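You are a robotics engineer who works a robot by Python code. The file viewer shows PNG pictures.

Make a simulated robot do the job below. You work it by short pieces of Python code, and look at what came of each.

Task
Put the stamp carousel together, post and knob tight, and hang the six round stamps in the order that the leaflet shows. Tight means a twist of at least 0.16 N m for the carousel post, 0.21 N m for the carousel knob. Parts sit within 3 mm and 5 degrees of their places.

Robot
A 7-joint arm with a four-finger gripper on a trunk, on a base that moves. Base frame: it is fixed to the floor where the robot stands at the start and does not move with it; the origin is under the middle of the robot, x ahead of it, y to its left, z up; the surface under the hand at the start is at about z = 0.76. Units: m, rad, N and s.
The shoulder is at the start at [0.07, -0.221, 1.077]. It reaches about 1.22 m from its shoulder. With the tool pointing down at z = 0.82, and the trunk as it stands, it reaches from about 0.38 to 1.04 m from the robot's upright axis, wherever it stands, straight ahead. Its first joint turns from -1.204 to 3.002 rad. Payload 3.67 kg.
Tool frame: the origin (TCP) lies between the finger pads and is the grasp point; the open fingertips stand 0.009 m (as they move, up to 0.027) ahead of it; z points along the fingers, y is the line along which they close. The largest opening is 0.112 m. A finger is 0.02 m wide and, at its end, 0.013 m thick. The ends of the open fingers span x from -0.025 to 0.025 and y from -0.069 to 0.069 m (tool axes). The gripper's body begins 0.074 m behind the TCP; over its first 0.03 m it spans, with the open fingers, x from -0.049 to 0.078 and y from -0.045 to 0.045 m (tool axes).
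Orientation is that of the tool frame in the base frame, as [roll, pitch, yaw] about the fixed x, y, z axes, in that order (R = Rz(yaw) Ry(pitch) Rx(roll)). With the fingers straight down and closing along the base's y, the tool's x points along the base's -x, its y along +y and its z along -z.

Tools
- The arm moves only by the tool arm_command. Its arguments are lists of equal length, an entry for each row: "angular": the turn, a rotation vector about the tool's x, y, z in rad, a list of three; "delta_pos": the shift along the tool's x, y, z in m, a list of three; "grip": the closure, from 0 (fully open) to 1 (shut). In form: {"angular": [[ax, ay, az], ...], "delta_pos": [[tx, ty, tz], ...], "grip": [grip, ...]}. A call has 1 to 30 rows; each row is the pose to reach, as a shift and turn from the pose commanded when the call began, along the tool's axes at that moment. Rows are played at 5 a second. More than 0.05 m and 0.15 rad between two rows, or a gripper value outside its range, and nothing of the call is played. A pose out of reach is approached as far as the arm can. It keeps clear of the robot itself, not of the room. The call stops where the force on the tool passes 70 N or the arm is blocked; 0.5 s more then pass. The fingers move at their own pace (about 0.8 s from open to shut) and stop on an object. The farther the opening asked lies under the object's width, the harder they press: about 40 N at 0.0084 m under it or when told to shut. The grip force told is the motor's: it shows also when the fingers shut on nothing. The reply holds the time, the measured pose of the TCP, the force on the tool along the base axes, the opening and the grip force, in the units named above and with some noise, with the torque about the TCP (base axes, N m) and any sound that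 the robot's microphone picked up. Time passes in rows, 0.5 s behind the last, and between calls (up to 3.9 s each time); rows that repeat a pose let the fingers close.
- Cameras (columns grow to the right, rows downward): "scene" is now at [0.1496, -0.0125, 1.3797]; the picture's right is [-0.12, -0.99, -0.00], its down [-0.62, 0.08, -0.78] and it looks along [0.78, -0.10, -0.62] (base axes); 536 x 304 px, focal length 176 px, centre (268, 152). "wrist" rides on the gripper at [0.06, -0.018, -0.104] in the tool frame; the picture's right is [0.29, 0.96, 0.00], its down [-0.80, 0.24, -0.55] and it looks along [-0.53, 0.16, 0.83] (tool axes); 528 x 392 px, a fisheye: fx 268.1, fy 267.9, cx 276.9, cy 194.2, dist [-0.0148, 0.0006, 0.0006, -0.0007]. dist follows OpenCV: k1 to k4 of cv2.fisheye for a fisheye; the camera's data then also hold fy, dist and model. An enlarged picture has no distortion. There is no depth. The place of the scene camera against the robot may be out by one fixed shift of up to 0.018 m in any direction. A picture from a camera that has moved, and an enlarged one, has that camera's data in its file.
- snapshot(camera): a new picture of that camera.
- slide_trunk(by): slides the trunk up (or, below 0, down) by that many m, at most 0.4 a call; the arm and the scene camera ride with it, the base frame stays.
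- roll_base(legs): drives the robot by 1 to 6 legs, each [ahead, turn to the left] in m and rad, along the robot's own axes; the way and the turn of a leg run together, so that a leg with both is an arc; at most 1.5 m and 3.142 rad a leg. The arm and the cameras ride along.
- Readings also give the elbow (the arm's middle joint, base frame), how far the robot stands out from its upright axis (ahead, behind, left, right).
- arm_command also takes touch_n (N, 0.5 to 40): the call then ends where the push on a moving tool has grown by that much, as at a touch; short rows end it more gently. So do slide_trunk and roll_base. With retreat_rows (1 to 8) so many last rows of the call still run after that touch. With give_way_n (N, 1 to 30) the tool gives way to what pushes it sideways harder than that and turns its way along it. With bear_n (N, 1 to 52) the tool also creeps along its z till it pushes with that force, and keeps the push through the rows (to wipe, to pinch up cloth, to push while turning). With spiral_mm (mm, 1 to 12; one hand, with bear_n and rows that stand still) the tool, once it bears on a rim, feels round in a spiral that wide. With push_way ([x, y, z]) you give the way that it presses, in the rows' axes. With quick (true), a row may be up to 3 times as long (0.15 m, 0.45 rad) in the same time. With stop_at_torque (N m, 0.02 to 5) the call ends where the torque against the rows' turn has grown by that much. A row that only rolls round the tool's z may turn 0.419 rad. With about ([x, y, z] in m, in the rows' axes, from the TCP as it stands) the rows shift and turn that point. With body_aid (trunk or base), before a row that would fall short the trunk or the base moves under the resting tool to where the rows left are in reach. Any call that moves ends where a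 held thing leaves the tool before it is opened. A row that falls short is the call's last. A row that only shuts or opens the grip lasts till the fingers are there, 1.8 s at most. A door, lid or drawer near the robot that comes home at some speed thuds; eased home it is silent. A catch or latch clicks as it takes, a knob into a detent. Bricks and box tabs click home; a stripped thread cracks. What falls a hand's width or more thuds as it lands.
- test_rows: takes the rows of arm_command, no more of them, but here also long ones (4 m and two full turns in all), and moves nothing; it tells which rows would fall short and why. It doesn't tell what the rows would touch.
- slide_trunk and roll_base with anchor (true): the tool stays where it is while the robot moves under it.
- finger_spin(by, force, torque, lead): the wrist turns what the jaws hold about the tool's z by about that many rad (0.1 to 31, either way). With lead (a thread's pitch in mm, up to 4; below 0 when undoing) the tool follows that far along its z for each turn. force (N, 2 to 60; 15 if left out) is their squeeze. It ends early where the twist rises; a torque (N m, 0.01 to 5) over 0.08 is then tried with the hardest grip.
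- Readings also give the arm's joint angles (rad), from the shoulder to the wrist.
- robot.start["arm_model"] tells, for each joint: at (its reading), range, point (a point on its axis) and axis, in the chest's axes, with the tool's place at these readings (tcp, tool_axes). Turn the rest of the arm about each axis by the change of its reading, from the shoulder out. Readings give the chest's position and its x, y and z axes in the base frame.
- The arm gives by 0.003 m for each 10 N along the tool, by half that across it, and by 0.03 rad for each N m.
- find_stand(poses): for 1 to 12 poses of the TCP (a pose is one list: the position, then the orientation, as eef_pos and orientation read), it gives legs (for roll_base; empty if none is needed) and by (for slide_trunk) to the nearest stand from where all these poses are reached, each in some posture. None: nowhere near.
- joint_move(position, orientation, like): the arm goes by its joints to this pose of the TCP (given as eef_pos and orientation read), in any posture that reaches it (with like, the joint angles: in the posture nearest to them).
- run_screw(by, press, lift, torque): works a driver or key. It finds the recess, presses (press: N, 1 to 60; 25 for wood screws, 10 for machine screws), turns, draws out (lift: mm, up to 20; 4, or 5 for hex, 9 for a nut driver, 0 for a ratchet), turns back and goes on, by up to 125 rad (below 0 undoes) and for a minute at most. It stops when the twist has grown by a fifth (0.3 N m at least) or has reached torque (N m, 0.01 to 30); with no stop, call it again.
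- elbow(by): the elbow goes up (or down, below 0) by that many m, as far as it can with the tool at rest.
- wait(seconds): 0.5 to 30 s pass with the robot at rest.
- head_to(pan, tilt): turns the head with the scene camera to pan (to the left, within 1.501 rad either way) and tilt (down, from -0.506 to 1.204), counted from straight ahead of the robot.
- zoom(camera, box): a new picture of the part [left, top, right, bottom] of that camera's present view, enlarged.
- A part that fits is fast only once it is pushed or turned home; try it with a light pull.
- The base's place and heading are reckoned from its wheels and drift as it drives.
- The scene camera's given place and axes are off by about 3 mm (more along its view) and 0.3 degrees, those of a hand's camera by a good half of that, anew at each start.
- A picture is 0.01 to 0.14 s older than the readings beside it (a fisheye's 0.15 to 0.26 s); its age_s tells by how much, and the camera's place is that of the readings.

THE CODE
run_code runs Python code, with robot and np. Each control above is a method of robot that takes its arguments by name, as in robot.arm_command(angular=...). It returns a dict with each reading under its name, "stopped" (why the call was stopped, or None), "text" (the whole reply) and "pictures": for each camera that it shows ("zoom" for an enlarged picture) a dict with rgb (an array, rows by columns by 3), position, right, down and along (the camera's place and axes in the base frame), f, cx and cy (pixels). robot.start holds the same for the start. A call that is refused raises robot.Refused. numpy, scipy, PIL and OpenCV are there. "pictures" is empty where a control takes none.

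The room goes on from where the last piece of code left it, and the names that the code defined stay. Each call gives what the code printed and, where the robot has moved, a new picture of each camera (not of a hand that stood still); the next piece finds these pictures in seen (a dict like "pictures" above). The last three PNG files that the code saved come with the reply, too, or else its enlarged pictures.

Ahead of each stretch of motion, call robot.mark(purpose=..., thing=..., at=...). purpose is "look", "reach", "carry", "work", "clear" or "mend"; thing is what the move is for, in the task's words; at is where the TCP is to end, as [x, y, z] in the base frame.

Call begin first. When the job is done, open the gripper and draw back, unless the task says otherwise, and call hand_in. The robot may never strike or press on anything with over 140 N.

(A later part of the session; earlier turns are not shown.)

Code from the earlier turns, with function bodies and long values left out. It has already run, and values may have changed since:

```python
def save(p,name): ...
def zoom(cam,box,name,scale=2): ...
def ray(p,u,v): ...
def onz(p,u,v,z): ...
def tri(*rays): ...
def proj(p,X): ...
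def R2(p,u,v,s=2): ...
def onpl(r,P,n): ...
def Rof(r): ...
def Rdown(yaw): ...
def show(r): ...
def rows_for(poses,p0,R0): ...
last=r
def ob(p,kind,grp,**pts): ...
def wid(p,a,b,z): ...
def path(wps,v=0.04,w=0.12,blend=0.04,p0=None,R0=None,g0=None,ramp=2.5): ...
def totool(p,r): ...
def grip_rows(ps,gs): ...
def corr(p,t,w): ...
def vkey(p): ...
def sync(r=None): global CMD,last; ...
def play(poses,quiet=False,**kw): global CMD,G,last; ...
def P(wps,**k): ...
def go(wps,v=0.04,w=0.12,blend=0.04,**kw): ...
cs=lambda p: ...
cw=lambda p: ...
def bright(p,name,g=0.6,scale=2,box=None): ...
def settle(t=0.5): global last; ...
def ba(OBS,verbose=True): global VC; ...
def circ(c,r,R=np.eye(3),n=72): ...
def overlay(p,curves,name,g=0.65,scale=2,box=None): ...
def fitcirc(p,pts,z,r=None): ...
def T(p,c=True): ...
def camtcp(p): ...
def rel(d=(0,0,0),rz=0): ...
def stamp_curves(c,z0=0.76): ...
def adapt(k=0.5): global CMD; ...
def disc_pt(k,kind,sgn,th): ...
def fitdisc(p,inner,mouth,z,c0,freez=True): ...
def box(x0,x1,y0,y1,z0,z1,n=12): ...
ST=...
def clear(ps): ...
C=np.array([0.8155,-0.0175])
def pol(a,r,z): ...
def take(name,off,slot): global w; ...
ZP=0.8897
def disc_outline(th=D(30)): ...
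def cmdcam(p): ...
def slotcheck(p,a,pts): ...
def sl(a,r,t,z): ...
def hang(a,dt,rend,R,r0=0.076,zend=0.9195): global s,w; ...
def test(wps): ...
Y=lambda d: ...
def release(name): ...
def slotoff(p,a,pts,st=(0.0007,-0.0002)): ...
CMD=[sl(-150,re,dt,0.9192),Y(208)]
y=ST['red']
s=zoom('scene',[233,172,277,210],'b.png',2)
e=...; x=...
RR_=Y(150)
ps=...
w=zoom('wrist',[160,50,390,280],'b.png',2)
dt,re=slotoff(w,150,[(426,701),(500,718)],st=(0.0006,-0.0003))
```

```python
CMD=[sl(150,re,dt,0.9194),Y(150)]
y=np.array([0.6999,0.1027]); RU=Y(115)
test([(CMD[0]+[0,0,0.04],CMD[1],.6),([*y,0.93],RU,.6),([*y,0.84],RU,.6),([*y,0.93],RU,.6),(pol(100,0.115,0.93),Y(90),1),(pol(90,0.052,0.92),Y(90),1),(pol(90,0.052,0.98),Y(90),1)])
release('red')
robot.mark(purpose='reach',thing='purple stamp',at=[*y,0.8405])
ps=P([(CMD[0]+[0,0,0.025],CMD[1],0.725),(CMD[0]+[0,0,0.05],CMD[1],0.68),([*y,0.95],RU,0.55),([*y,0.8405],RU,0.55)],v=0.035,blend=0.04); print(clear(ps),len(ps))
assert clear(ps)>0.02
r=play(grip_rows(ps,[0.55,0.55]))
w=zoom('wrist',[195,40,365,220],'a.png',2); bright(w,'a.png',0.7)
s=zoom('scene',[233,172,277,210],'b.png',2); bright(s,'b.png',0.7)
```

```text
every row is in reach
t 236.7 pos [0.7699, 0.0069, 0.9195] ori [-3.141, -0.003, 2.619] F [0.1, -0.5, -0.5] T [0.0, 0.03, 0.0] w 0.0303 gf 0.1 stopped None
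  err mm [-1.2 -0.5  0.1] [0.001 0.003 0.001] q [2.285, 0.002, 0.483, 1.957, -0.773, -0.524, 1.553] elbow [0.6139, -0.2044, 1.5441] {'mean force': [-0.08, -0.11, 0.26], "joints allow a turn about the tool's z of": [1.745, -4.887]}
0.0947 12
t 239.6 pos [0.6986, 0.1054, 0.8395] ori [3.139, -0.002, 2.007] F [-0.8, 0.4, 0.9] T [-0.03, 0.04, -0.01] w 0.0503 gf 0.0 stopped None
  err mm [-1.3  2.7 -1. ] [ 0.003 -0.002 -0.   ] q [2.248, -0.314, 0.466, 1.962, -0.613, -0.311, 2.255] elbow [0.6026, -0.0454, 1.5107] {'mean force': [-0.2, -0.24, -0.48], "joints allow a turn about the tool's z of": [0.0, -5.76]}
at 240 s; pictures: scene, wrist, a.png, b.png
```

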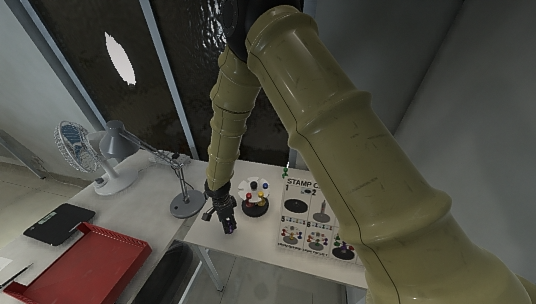

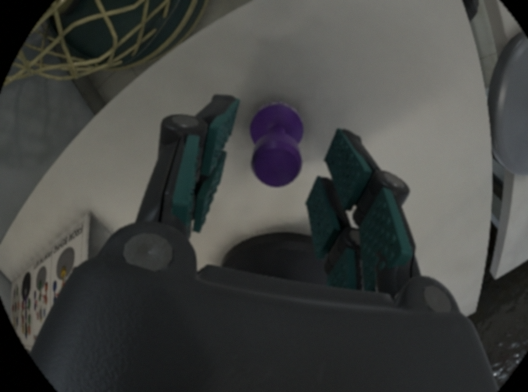

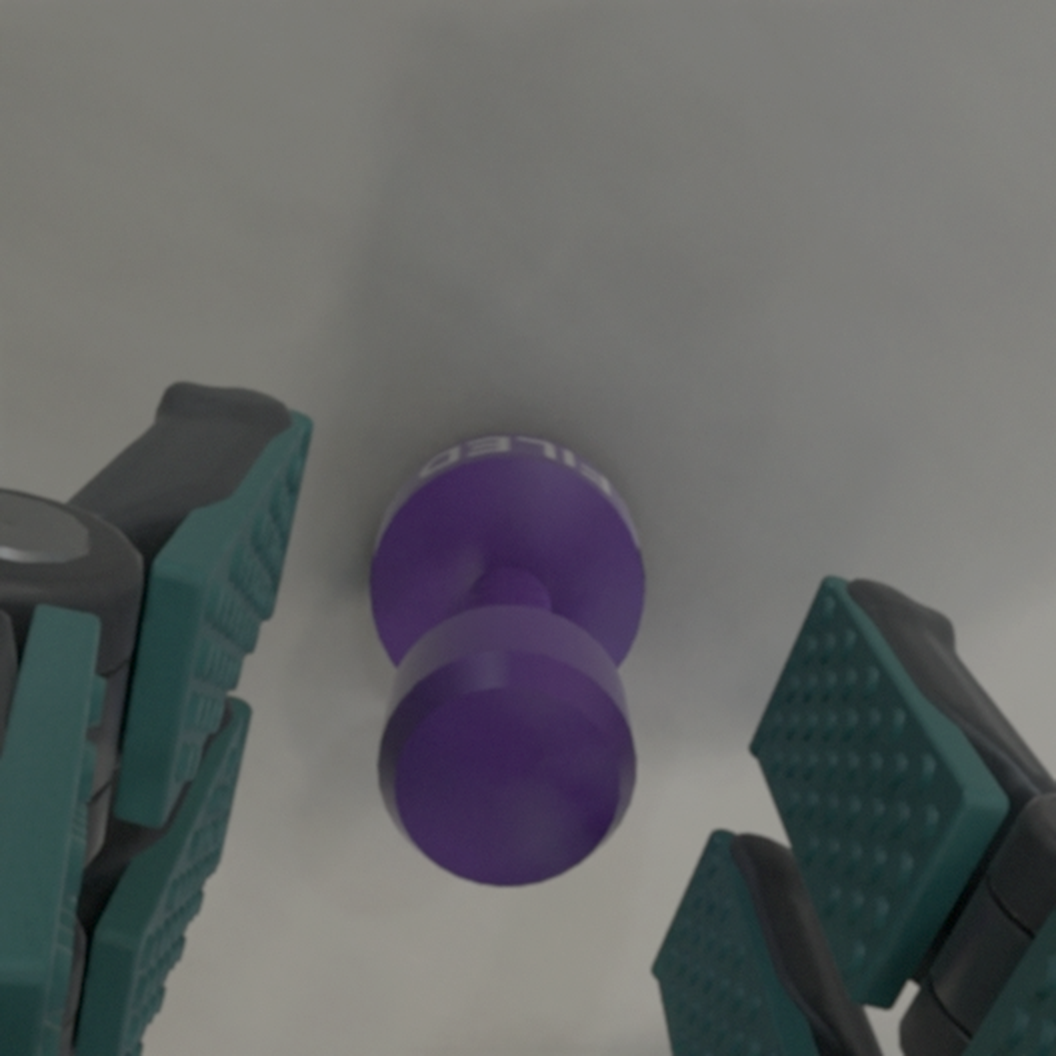

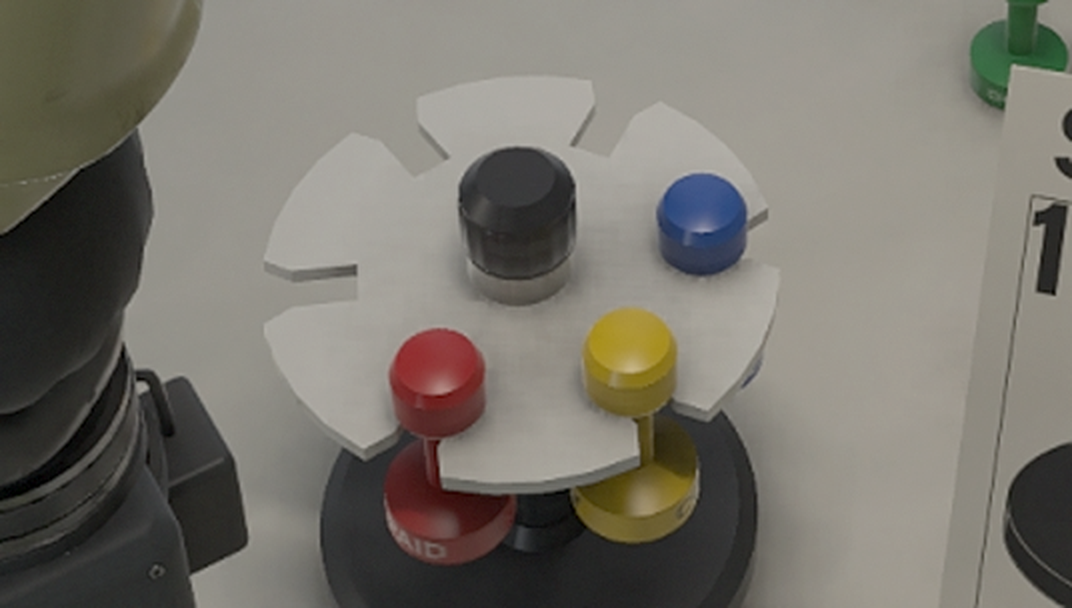

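```python
take('purple',(0.0,0.0007),90)
assert last['grip_width']>0.02
adapt(0.5)
RU=Y(91)
ps=P([([CMD[0][0],CMD[0][1],0.932],CMD[1],1),(pol(100,0.118,0.93),RU,1),(pol(90,0.085,0.926),RU,1)],v=0.028,blend=0.035)
t=robot.test_rows(**rows_for(ps+[(pol(90,0.052,0.92),RU,1),(pol(90,0.052,0.97),RU,1)],CMD[0],CMD[1]))['text']; print(t)
assert t.startswith('every')
r=play(grip_rows(ps,[1,1]))
w=zoom('wrist',[160,50,390,280],'b.png',2); overlay(cmdcam(w),[disc_outline()],'b.png')
```

```text
t 241.2 pos [0.6994, 0.1042, 0.8398] ori [-3.141, -0.003, 2.003] F [-0.1, -0.3, 0.5] T [-0.02, -0.02, 0.0] w 0.0232 gf 37.9 stopped None
  err mm [-0.5 -0.1 -0.7] [ 0.002  0.002 -0.004] q [2.248, -0.312, 0.466, 1.962, -0.611, -0.314, 2.251] elbow [0.607, -0.0463, 1.5067] {'mean force': [0.25, -0.23, -0.07], "joints allow a turn about the tool's z of": [0.0, -5.76]}
t 242.3 pos [0.7004, 0.1039, 0.8607] ori [-3.141, -0.003, 2.003] F [0.4, -0.6, -0.5] T [0.0, 0.0, -0.02] w 0.0232 gf 38.5 stopped None
  err mm [ 0.5 -0.4  0.2] [ 0.002  0.002 -0.004] q [2.281, -0.293, 0.487, 1.976, -0.599, -0.337, 2.239] elbow [0.5973, -0.0566, 1.5246] {"joints allow a turn about the tool's z of": [0.0, -5.76]}
every row is in reach
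t 244.6 pos [0.8143, 0.068, 0.9265] ori [3.138, 0.005, 1.593] F [0.7, 0.9, -0.5] T [-0.01, 0.0, 0.02] w 0.0232 gf 38.0 stopped None
  err mm [-1.2  0.5  0.5] [-0.005 -0.004  0.005] q [2.29, -0.169, 0.438, 1.791, -0.44, -0.552, 2.346] elbow [0.607, -0.1157, 1.5387] {'mean force': [-0.31, -0.27, -0.57], "joints allow a turn about the tool's z of": [0.873, -5.934]}
at 245 s; pictures: scene, wrist, a.png, b.png
```

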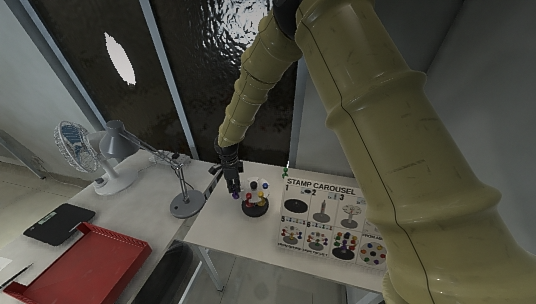

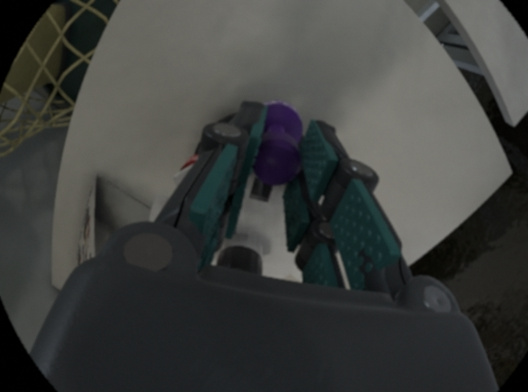

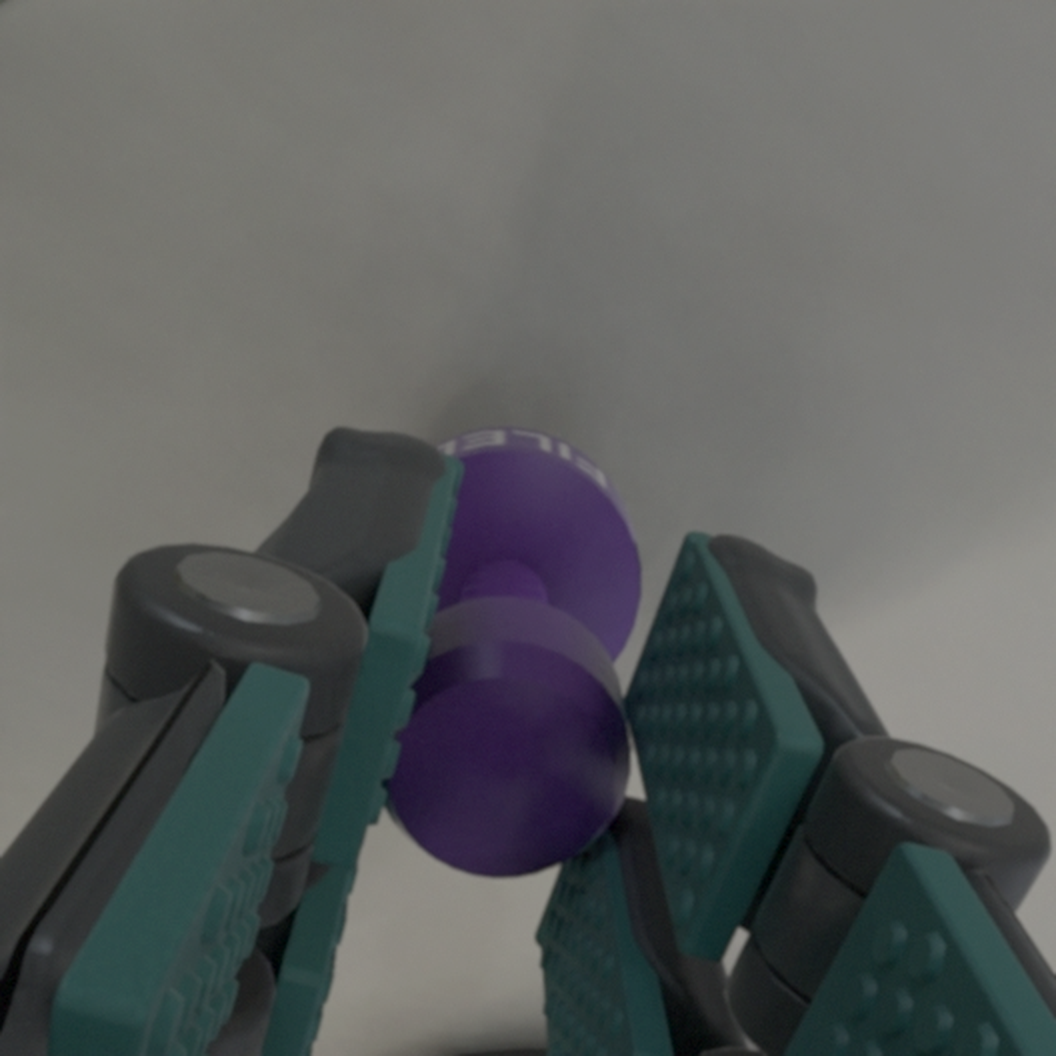

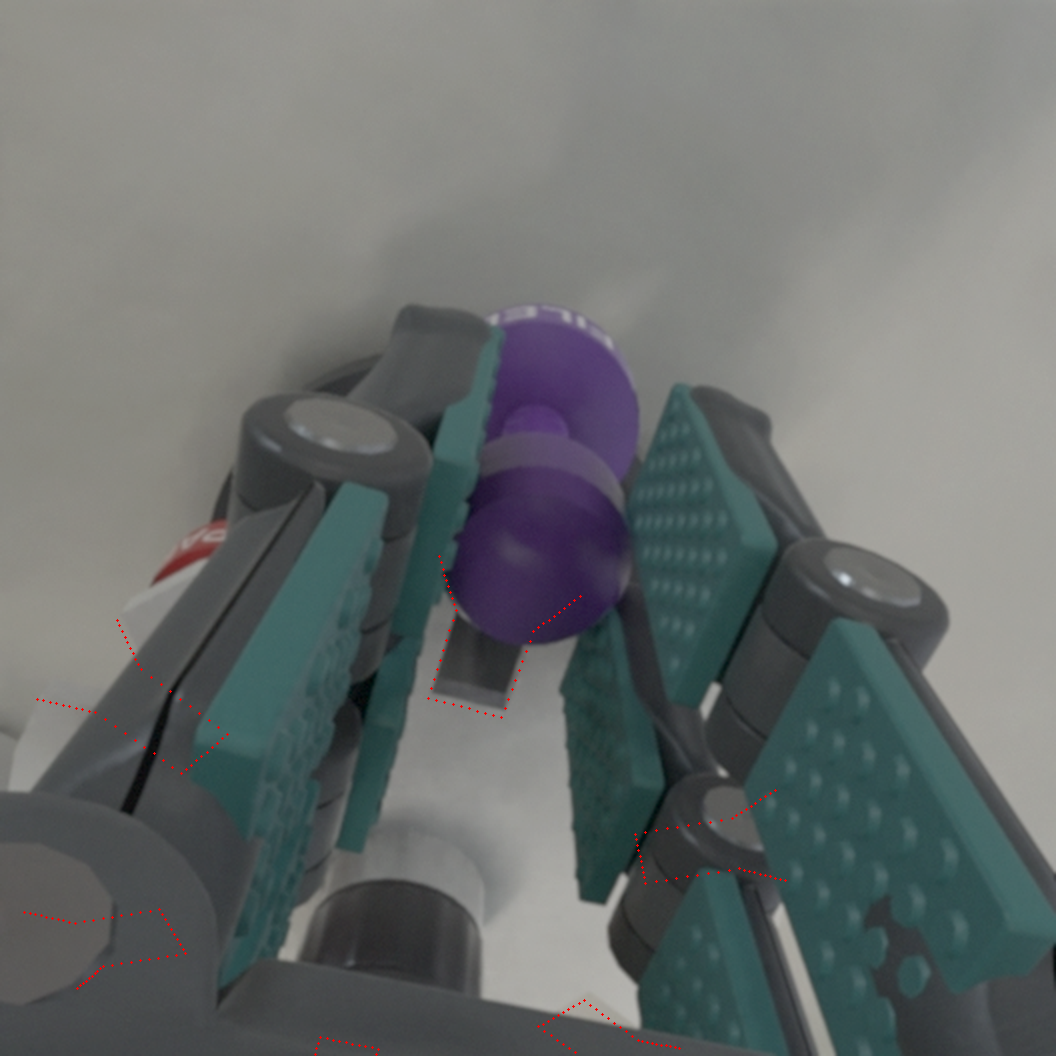

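```python
dt,re=slotoff(w,90,[(432,692),(504,709)],st=(0.0011,-0.0003)); print(dt,re)
r=hang(90,dt,re,Y(90.5),zend=0.919)
```

```text
corners rad [48.1154 48.4591] tang [ 6.1506 -6.249 ]
-0.0003683472311370437 0.05249265209750156
0.1299
t 247.2 pos [0.8158, 0.035, 0.9192] ori [3.14, 0.002, 1.583] F [0.1, 1.3, 1.1] T [0.0, 0.0, 0.03] w 0.0232 gf 37.4 stopped None
  err mm [-0.1  0.   0.2] [-0.002 -0.002  0.003] q [2.288, -0.131, 0.408, 1.824, -0.464, -0.524, 2.335] elbow [0.6097, -0.1422, 1.5403] {"joints allow a turn about the tool's z of": [1.047, -5.934]}
at 247 s; pictures: scene, wrist, a.png, b.png
```

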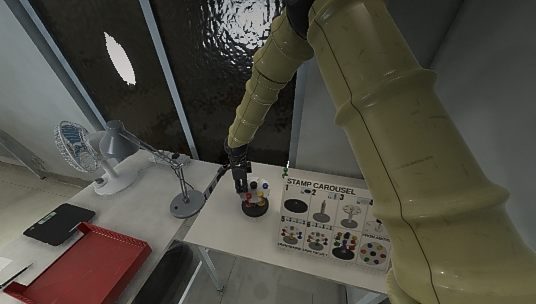

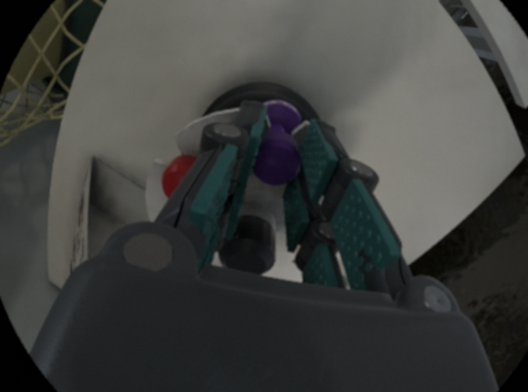

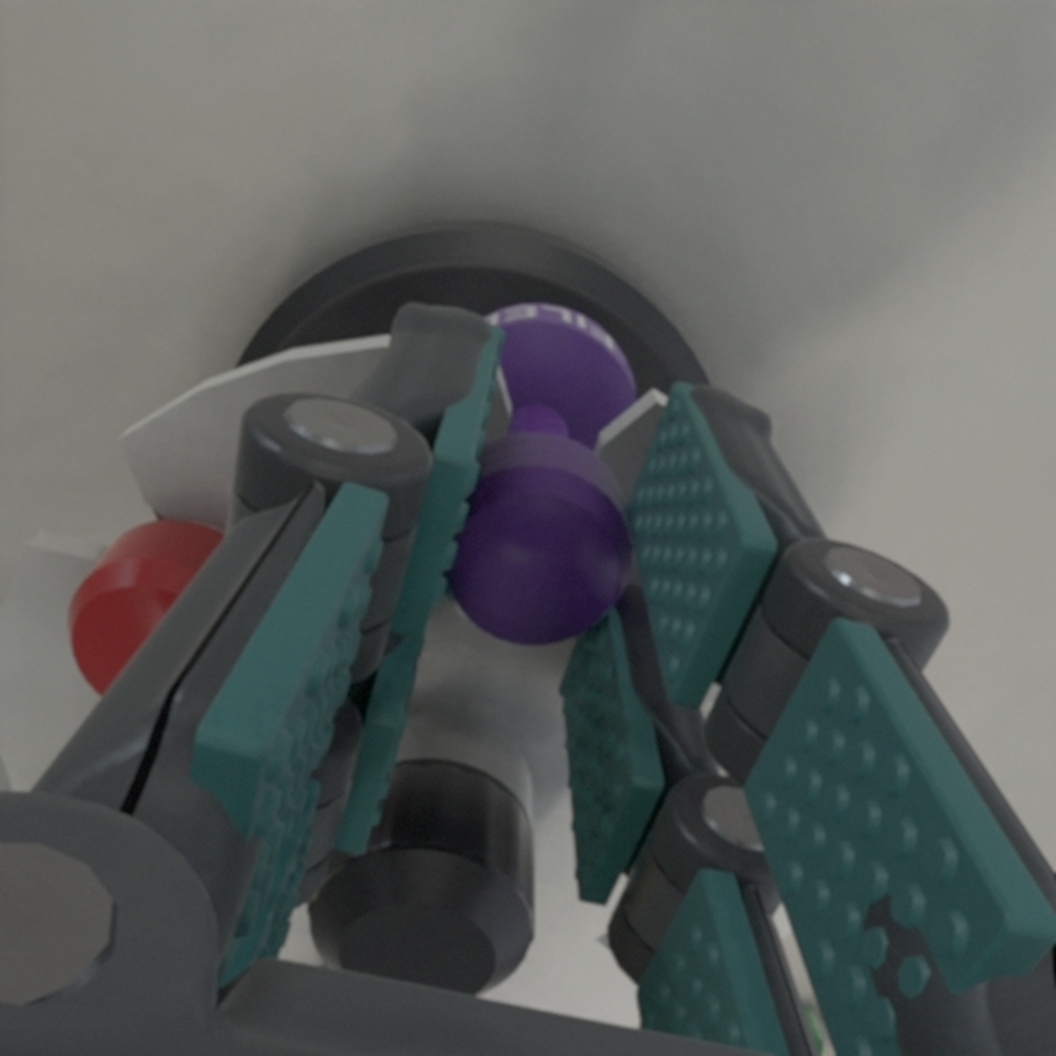

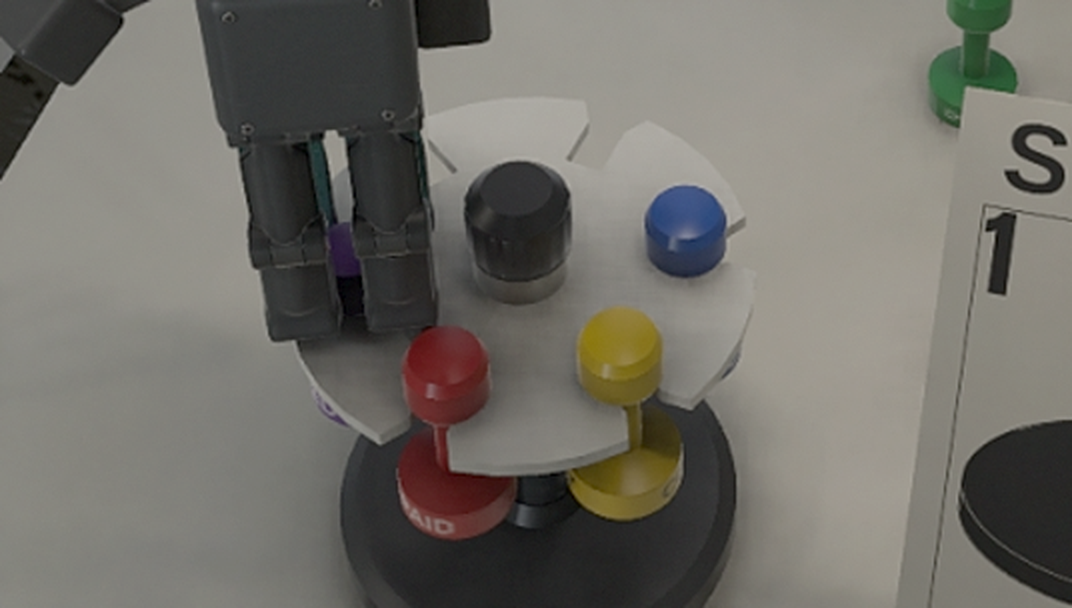

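```python
y=ST['green']; RG=Y(210)
wp=[(CMD[0]+[0,0,0.025],CMD[1],0.725),(CMD[0]+[0,0,0.065],CMD[1],0.68),([y[0]-0.005,y[1]+0.007,0.965],Y(195),0.55),([*y,0.89],RG,0.55),([*y,0.8405],RG,0.55)]
test(wp+[([*y,0.93],RG,1),(pol(20,0.12,0.93),RG,1),(pol(30,0.052,0.92),RG,1)])
release('purple')
robot.mark(purpose='reach',thing='green stamp',at=[*y,0.8405])
ps=P(wp,v=0.035,w=0.14,blend=0.04); print(clear(ps),len(ps))
assert clear(ps)>0.02
r=play(grip_rows(ps,[0.55,0.55]))
w=zoom('wrist',[195,40,365,220],'a.png',2); bright(w,'a.png',0.7)
s=zoom('scene',[233,172,277,210],'b.png',2); bright(s,'b.png',0.7)
```

```text
every row is in reach
t 248.0 pos [0.816, 0.0349, 0.9189] ori [3.141, 0.002, 1.583] F [-0.4, -0.7, 0.1] T [-0.02, 0.01, 0.03] w 0.031 gf 0.1 stopped None
  err mm [ 0.1 -0.1 -0.1] [-0.002 -0.001  0.003] q [2.288, -0.129, 0.408, 1.824, -0.464, -0.524, 2.335] elbow [0.6097, -0.1422, 1.5403] {'mean force': [-0.09, -0.07, 0.17], "joints allow a turn about the tool's z of": [1.047, -5.934]}
0.1074 21
t 252.7 pos [0.9885, -0.2034, 0.8413] ori [-3.138, 0.001, -2.614] F [-0.2, -0.9, -0.5] T [0.01, 0.02, 0.0] w 0.0497 gf 0.1 stopped None
  err mm [-0.3  0.6  0.8] [-0.003 -0.003  0.004] q [1.887, 0.433, 0.658, 1.429, -1.075, -0.895, 0.154] elbow [0.6675, -0.4203, 1.3493] {'mean force': [-0.11, -0.07, -0.36], "joints allow a turn about the tool's z of": [4.014, -3.142]}
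at 253 s; pictures: scene, wrist, a.png, b.png
```

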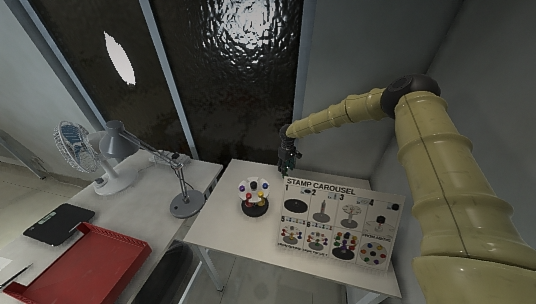

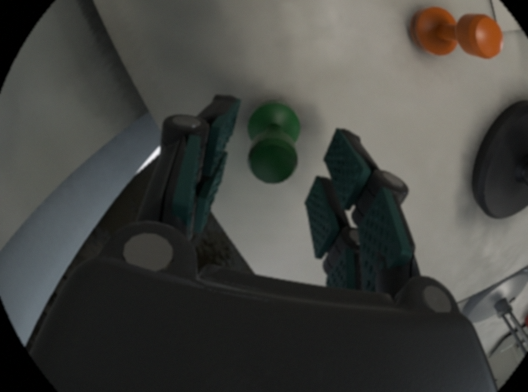

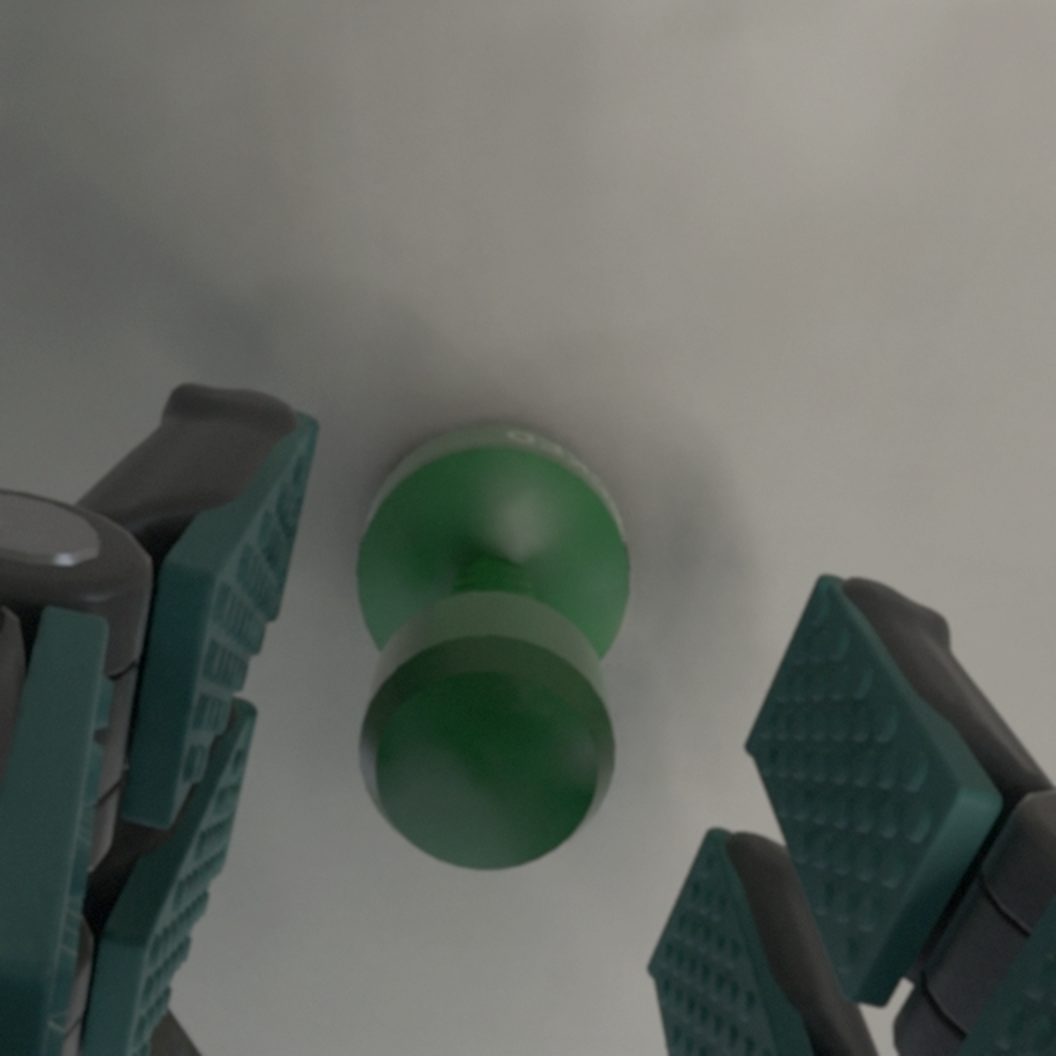

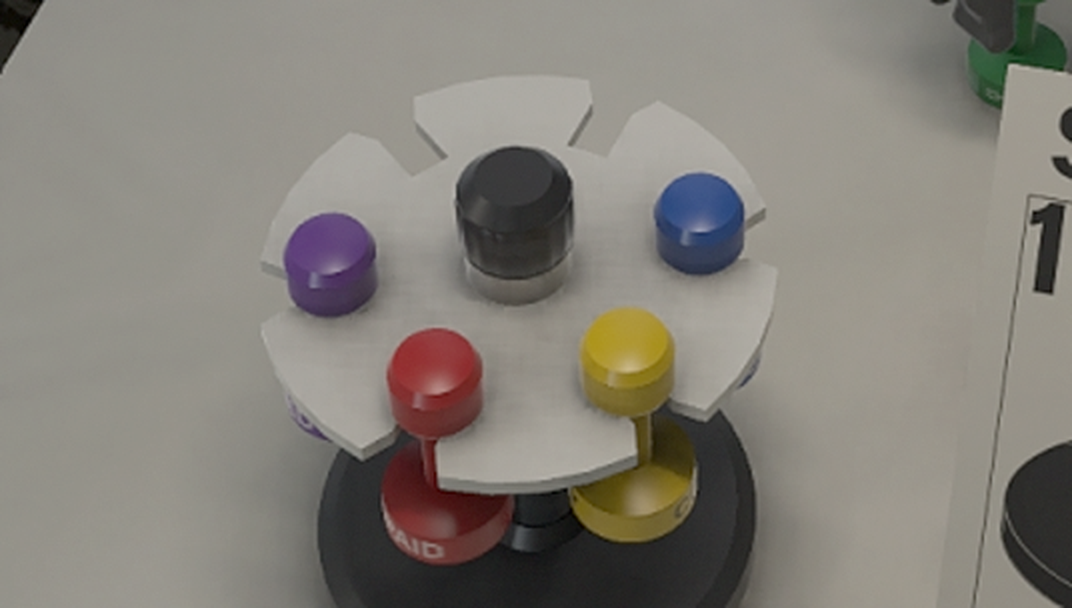

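```python
q=T(w,0); zt=0.841
hd=fitcirc(q,[(360,747),(402,662),(488,635),(575,665),(615,747),(390,818),(585,820)],zt-0.824); ft=fitcirc(q,[(357,572),(395,487),(493,446),(592,487),(630,572),(379,650),(602,657)],zt-0.772); print(hd,ft)
take('green',(hd[:2]+ft[:2])/2-[0.0005,-0.0003],30)
assert last['grip_width']>0.02
adapt(0.5)
ps=P([([CMD[0][0],CMD[0][1]+0.005,0.93],CMD[1],1),(pol(22,0.125,0.93),RG,1),(pol(30,0.085,0.926),RG,1)],v=0.03,blend=0.04)
r=play(grip_rows(ps,[1,1]))
w=zoom('wrist',[170,0,400,210],'b.png',2); overlay(cmdcam(w),[disc_outline()],'b.png')
```

```text
[ 0.0019 -0.0021  0.0125] [ 0.0006 -0.0017  0.018 ]
t 254.7 pos [0.9891, -0.2057, 0.8409] ori [-3.14, 0.001, -2.614] F [-1.0, -0.3, -0.2] T [-0.02, 0.01, 0.03] w 0.0241 gf 38.7 stopped None
  err mm [ 0.3 -0.2  0.4] [-0.001 -0.002  0.002] q [1.887, 0.436, 0.658, 1.428, -1.073, -0.895, 0.148] elbow [0.6678, -0.4189, 1.3502] {'mean force': [0.08, 0.17, 0.03], "joints allow a turn about the tool's z of": [4.014, -3.142]}
t 255.9 pos [0.9885, -0.2058, 0.8612] ori [-3.14, 0.001, -2.614] F [0.1, -0.2, 0.1] T [0.02, -0.03, 0.0] w 0.0241 gf 38.9 stopped None
  err mm [-0.3 -0.3  0.7] [-0.001 -0.002  0.002] q [1.911, 0.447, 0.668, 1.442, -1.072, -0.92, 0.15] elbow [0.6651, -0.4248, 1.3598] {"joints allow a turn about the tool's z of": [4.014, -3.142]}
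t 259.0 pos [0.8906, 0.0242, 0.926] ori [3.14, -0.002, -2.624] F [0.2, 0.1, 0.2] T [0.02, -0.03, -0.03] w 0.0241 gf 38.6 stopped None
  err mm [ 1.5 -0.8  0. ] [ 0.     0.003 -0.006] q [2.039, 0.188, 0.744, 1.641, -1.028, -0.892, 0.534] elbow [0.6728, -0.2967, 1.4367] {'mean force': [-0.17, -0.42, -0.03], "joints allow a turn about the tool's z of": [3.142, -3.665]}
at 259 s; pictures: scene, wrist, a.png, b.png
```

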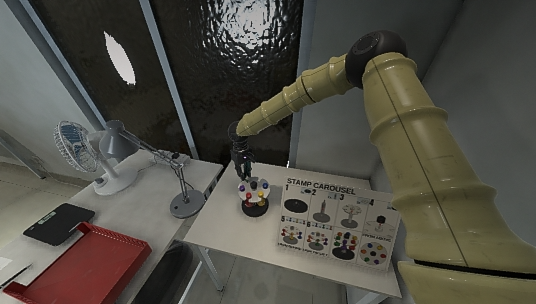

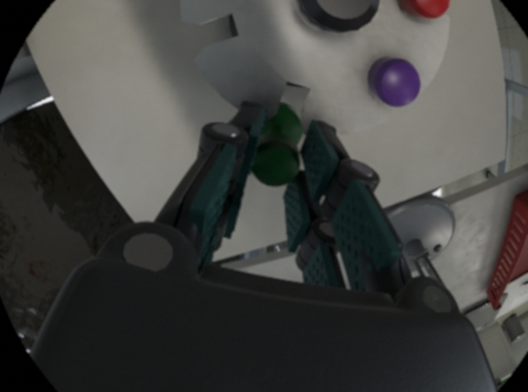

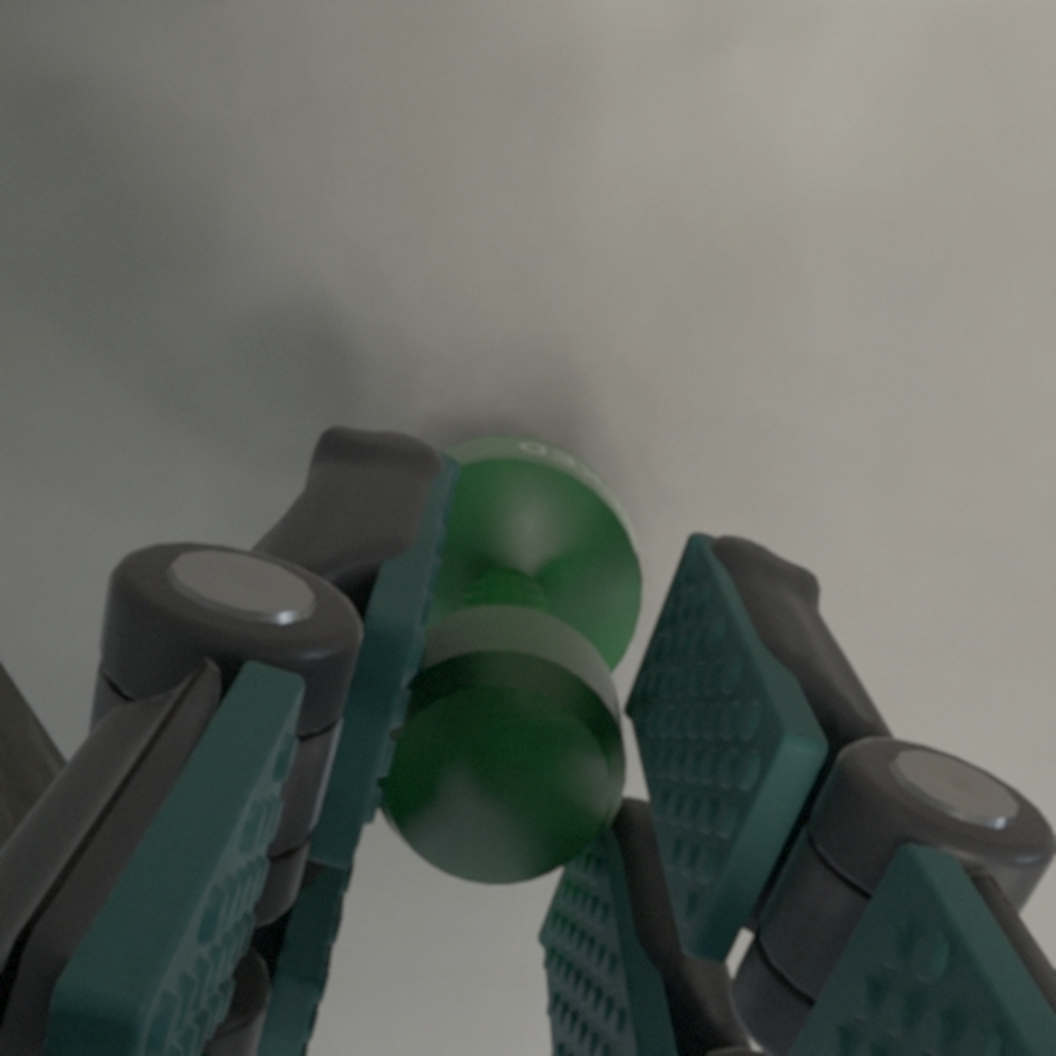

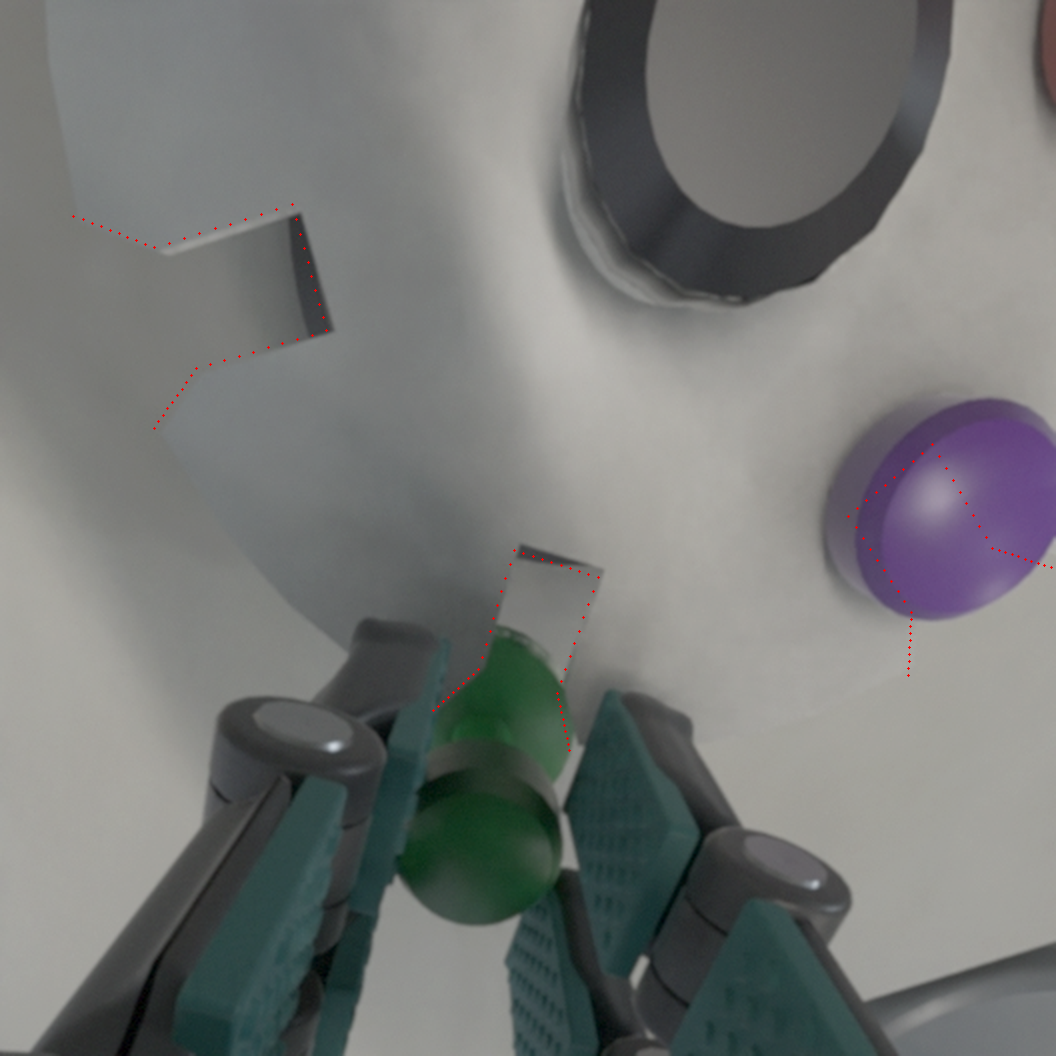

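```python
dt,re=slotoff(w,30,[(519,544),(603,570)],st=(0.0002,-0.0003)); print(dt,re)
r=hang(30,dt,re,Y(210.5),zend=0.919)
w=zoom('wrist',[130,0,440,260],'a.png',2); overlay(cmdcam(w),[disc_outline()],'a.png')
```

```text
corners rad [45.728  45.5278] tang [-6.005   6.7233]
0.0006591535407267559 0.05112787539191236
0.0955
t 262.2 pos [0.8609, 0.0081, 0.9196] ori [3.14, -0.002, -2.616] F [0.1, 1.0, 1.0] T [-0.01, -0.05, -0.01] w 0.0241 gf 38.6 stopped stopped in row 12: the force on the tool changed by as much as was asked; the commanded pose now lies on the row's line, as far along as the tool got
  err mm [ 1.5 -0.5  0.6] [ 0.     0.003 -0.007] q [2.063, 0.215, 0.719, 1.733, -1.065, -0.846, 0.576] elbow [0.6668, -0.3095, 1.4474] {"joints allow a turn about the tool's z of": [3.142, -3.665], 'stopped in row 12': "the force on the tool changed by as much as was asked; the commanded pose now lies on the row's line, as far along as the tool got"}
at 262 s; pictures: scene, wrist, b.png, a.png
```

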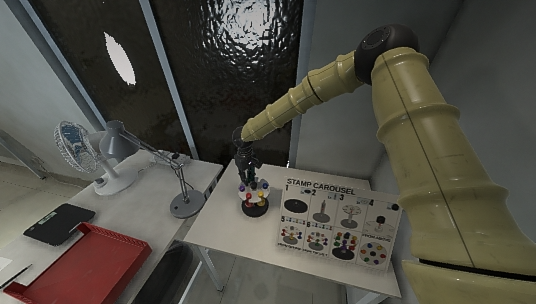

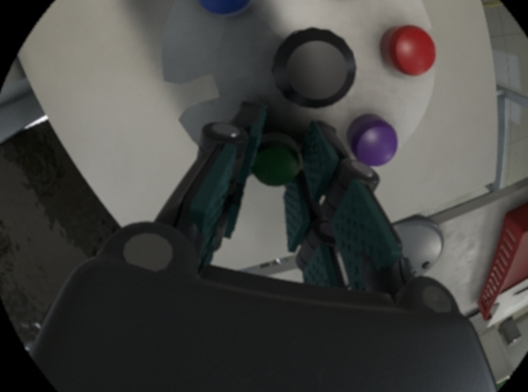

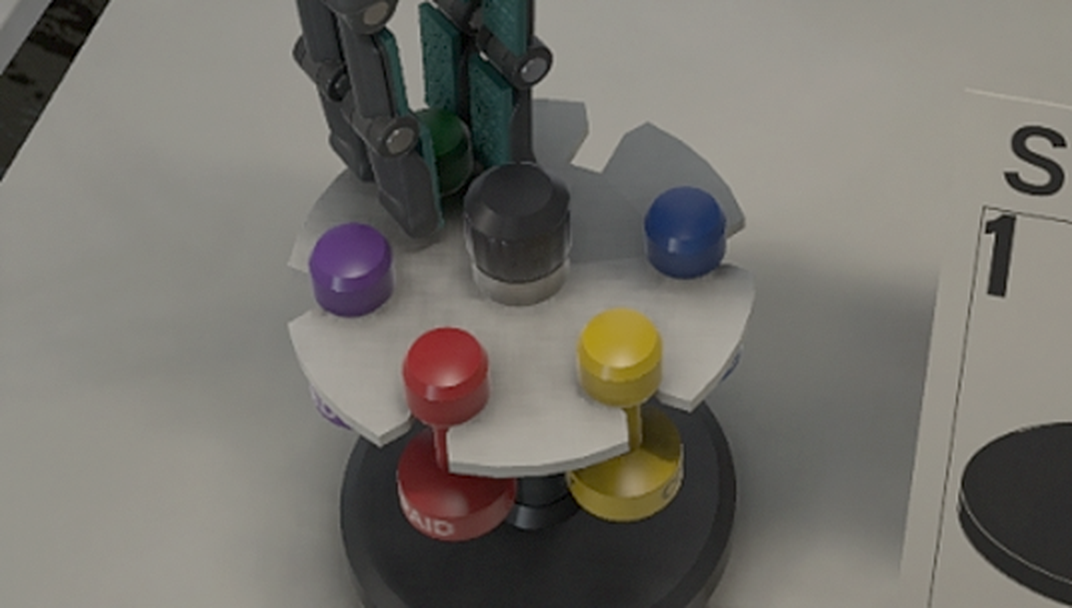

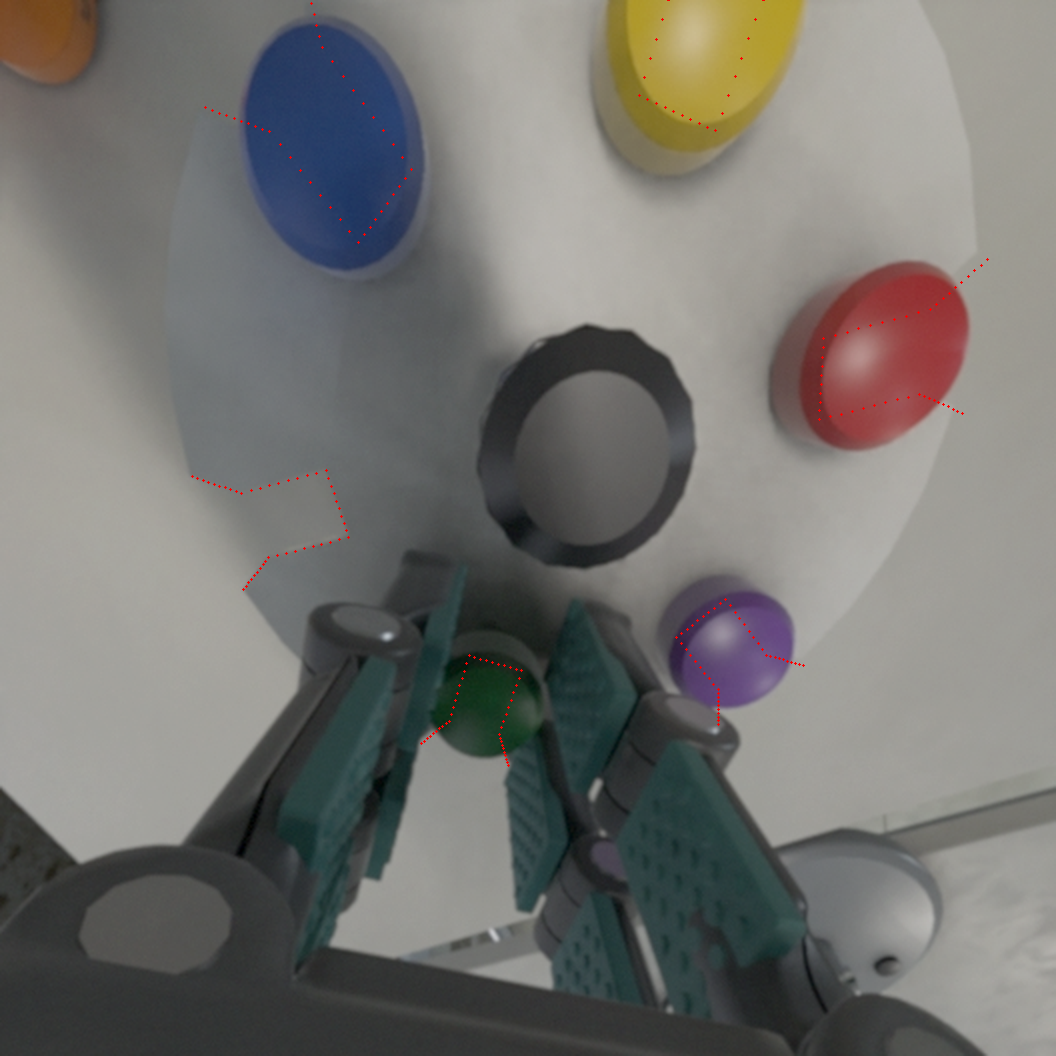

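```python
CMD=[sl(30,re,dt,0.9193),Y(210.5)]
y=ST['orange']
for yaw in (130,150,180,210,240,270):
    wp=[(CMD[0]+[0,0,0.025],CMD[1],0.725),(CMD[0]+[0,0,0.055],CMD[1],0.68),([0.895,-0.10,0.965],Y((210+yaw)/2),0.58),([*y,0.895],Y(yaw),0.55),([*y,0.8405],Y(yaw),0.55)]
    ps=P(wp,v=0.035,blend=0.04)
    ps2=path([([*y,0.875],Y(yaw),1),([0.90,-0.15,0.928],Y((150+yaw)/2),1),(pol(-36,0.12,0.93),Y(150),1),(pol(-30,0.085,0.926),Y(150),1)],p0=np.array([*y,0.8405]),R0=Y(yaw),v=0.028)
    print(yaw,clear(ps),clear(ps2))
```

```text
130 0.0266 0.038
150 0.0259 0.0377
180 0.0367 0.0436
210 0.0633 0.0641
240 0.0656 0.0688
270 0.0636 0.0666
at 262 s; pictures: none, as the robot has not moved
```

```python
release('green')
RO=Y(205)
robot.mark(purpose='reach',thing='orange stamp',at=[*y,0.8405])
wp=[(CMD[0]+[0,0,0.025],CMD[1],0.725),(CMD[0]+[0,0,0.058],CMD[1],0.68),([0.885,-0.10,0.968],RO,0.58),([*y,0.93],RO,0.55),([*y,0.8405],RO,0.55)]
ps=P(wp,v=0.035,blend=0.04); print(clear(ps),len(ps))
assert clear(ps)>0.025
r=play(grip_rows(ps,[0.55,0.55]))
w=zoom('wrist',[195,40,365,220],'a.png',2); bright(w,'a.png',0.7)
s=zoom('scene',[233,172,277,210],'b.png',2); bright(s,'b.png',0.7)
```

```text
t 262.8 pos [0.8599, 0.0091, 0.9192] ori [3.14, -0.002, -2.616] F [0.1, -0.3, -0.2] T [-0.03, 0.04, -0.03] w 0.0309 gf 0.1 stopped None
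  err mm [ 0.5  0.5 -0.1] [ 0.     0.003 -0.007] q [2.065, 0.213, 0.719, 1.733, -1.065, -0.845, 0.578] elbow [0.6663, -0.3075, 1.4448] {'mean force': [0.08, -0.16, 0.36], "joints allow a turn about the tool's z of": [3.142, -3.665]}
0.059 12
t 265.7 pos [0.851, -0.1872, 0.8403] ori [3.138, 0.0, -2.711] F [0.4, 0.2, -0.7] T [0.01, 0.02, 0.0] w 0.0506 gf 0.0 stopped None
  err mm [-0.5 -0.2 -0.2] [ 0.003  0.002 -0.006] q [2.04, 0.461, 0.524, 1.82, -1.218, -0.719, 0.536] elbow [0.6393, -0.4359, 1.4183] {'mean force': [0.16, 0.32, -0.52], "joints allow a turn about the tool's z of": [4.014, -3.491]}
at 266 s; pictures: scene, wrist, a.png, b.png
```

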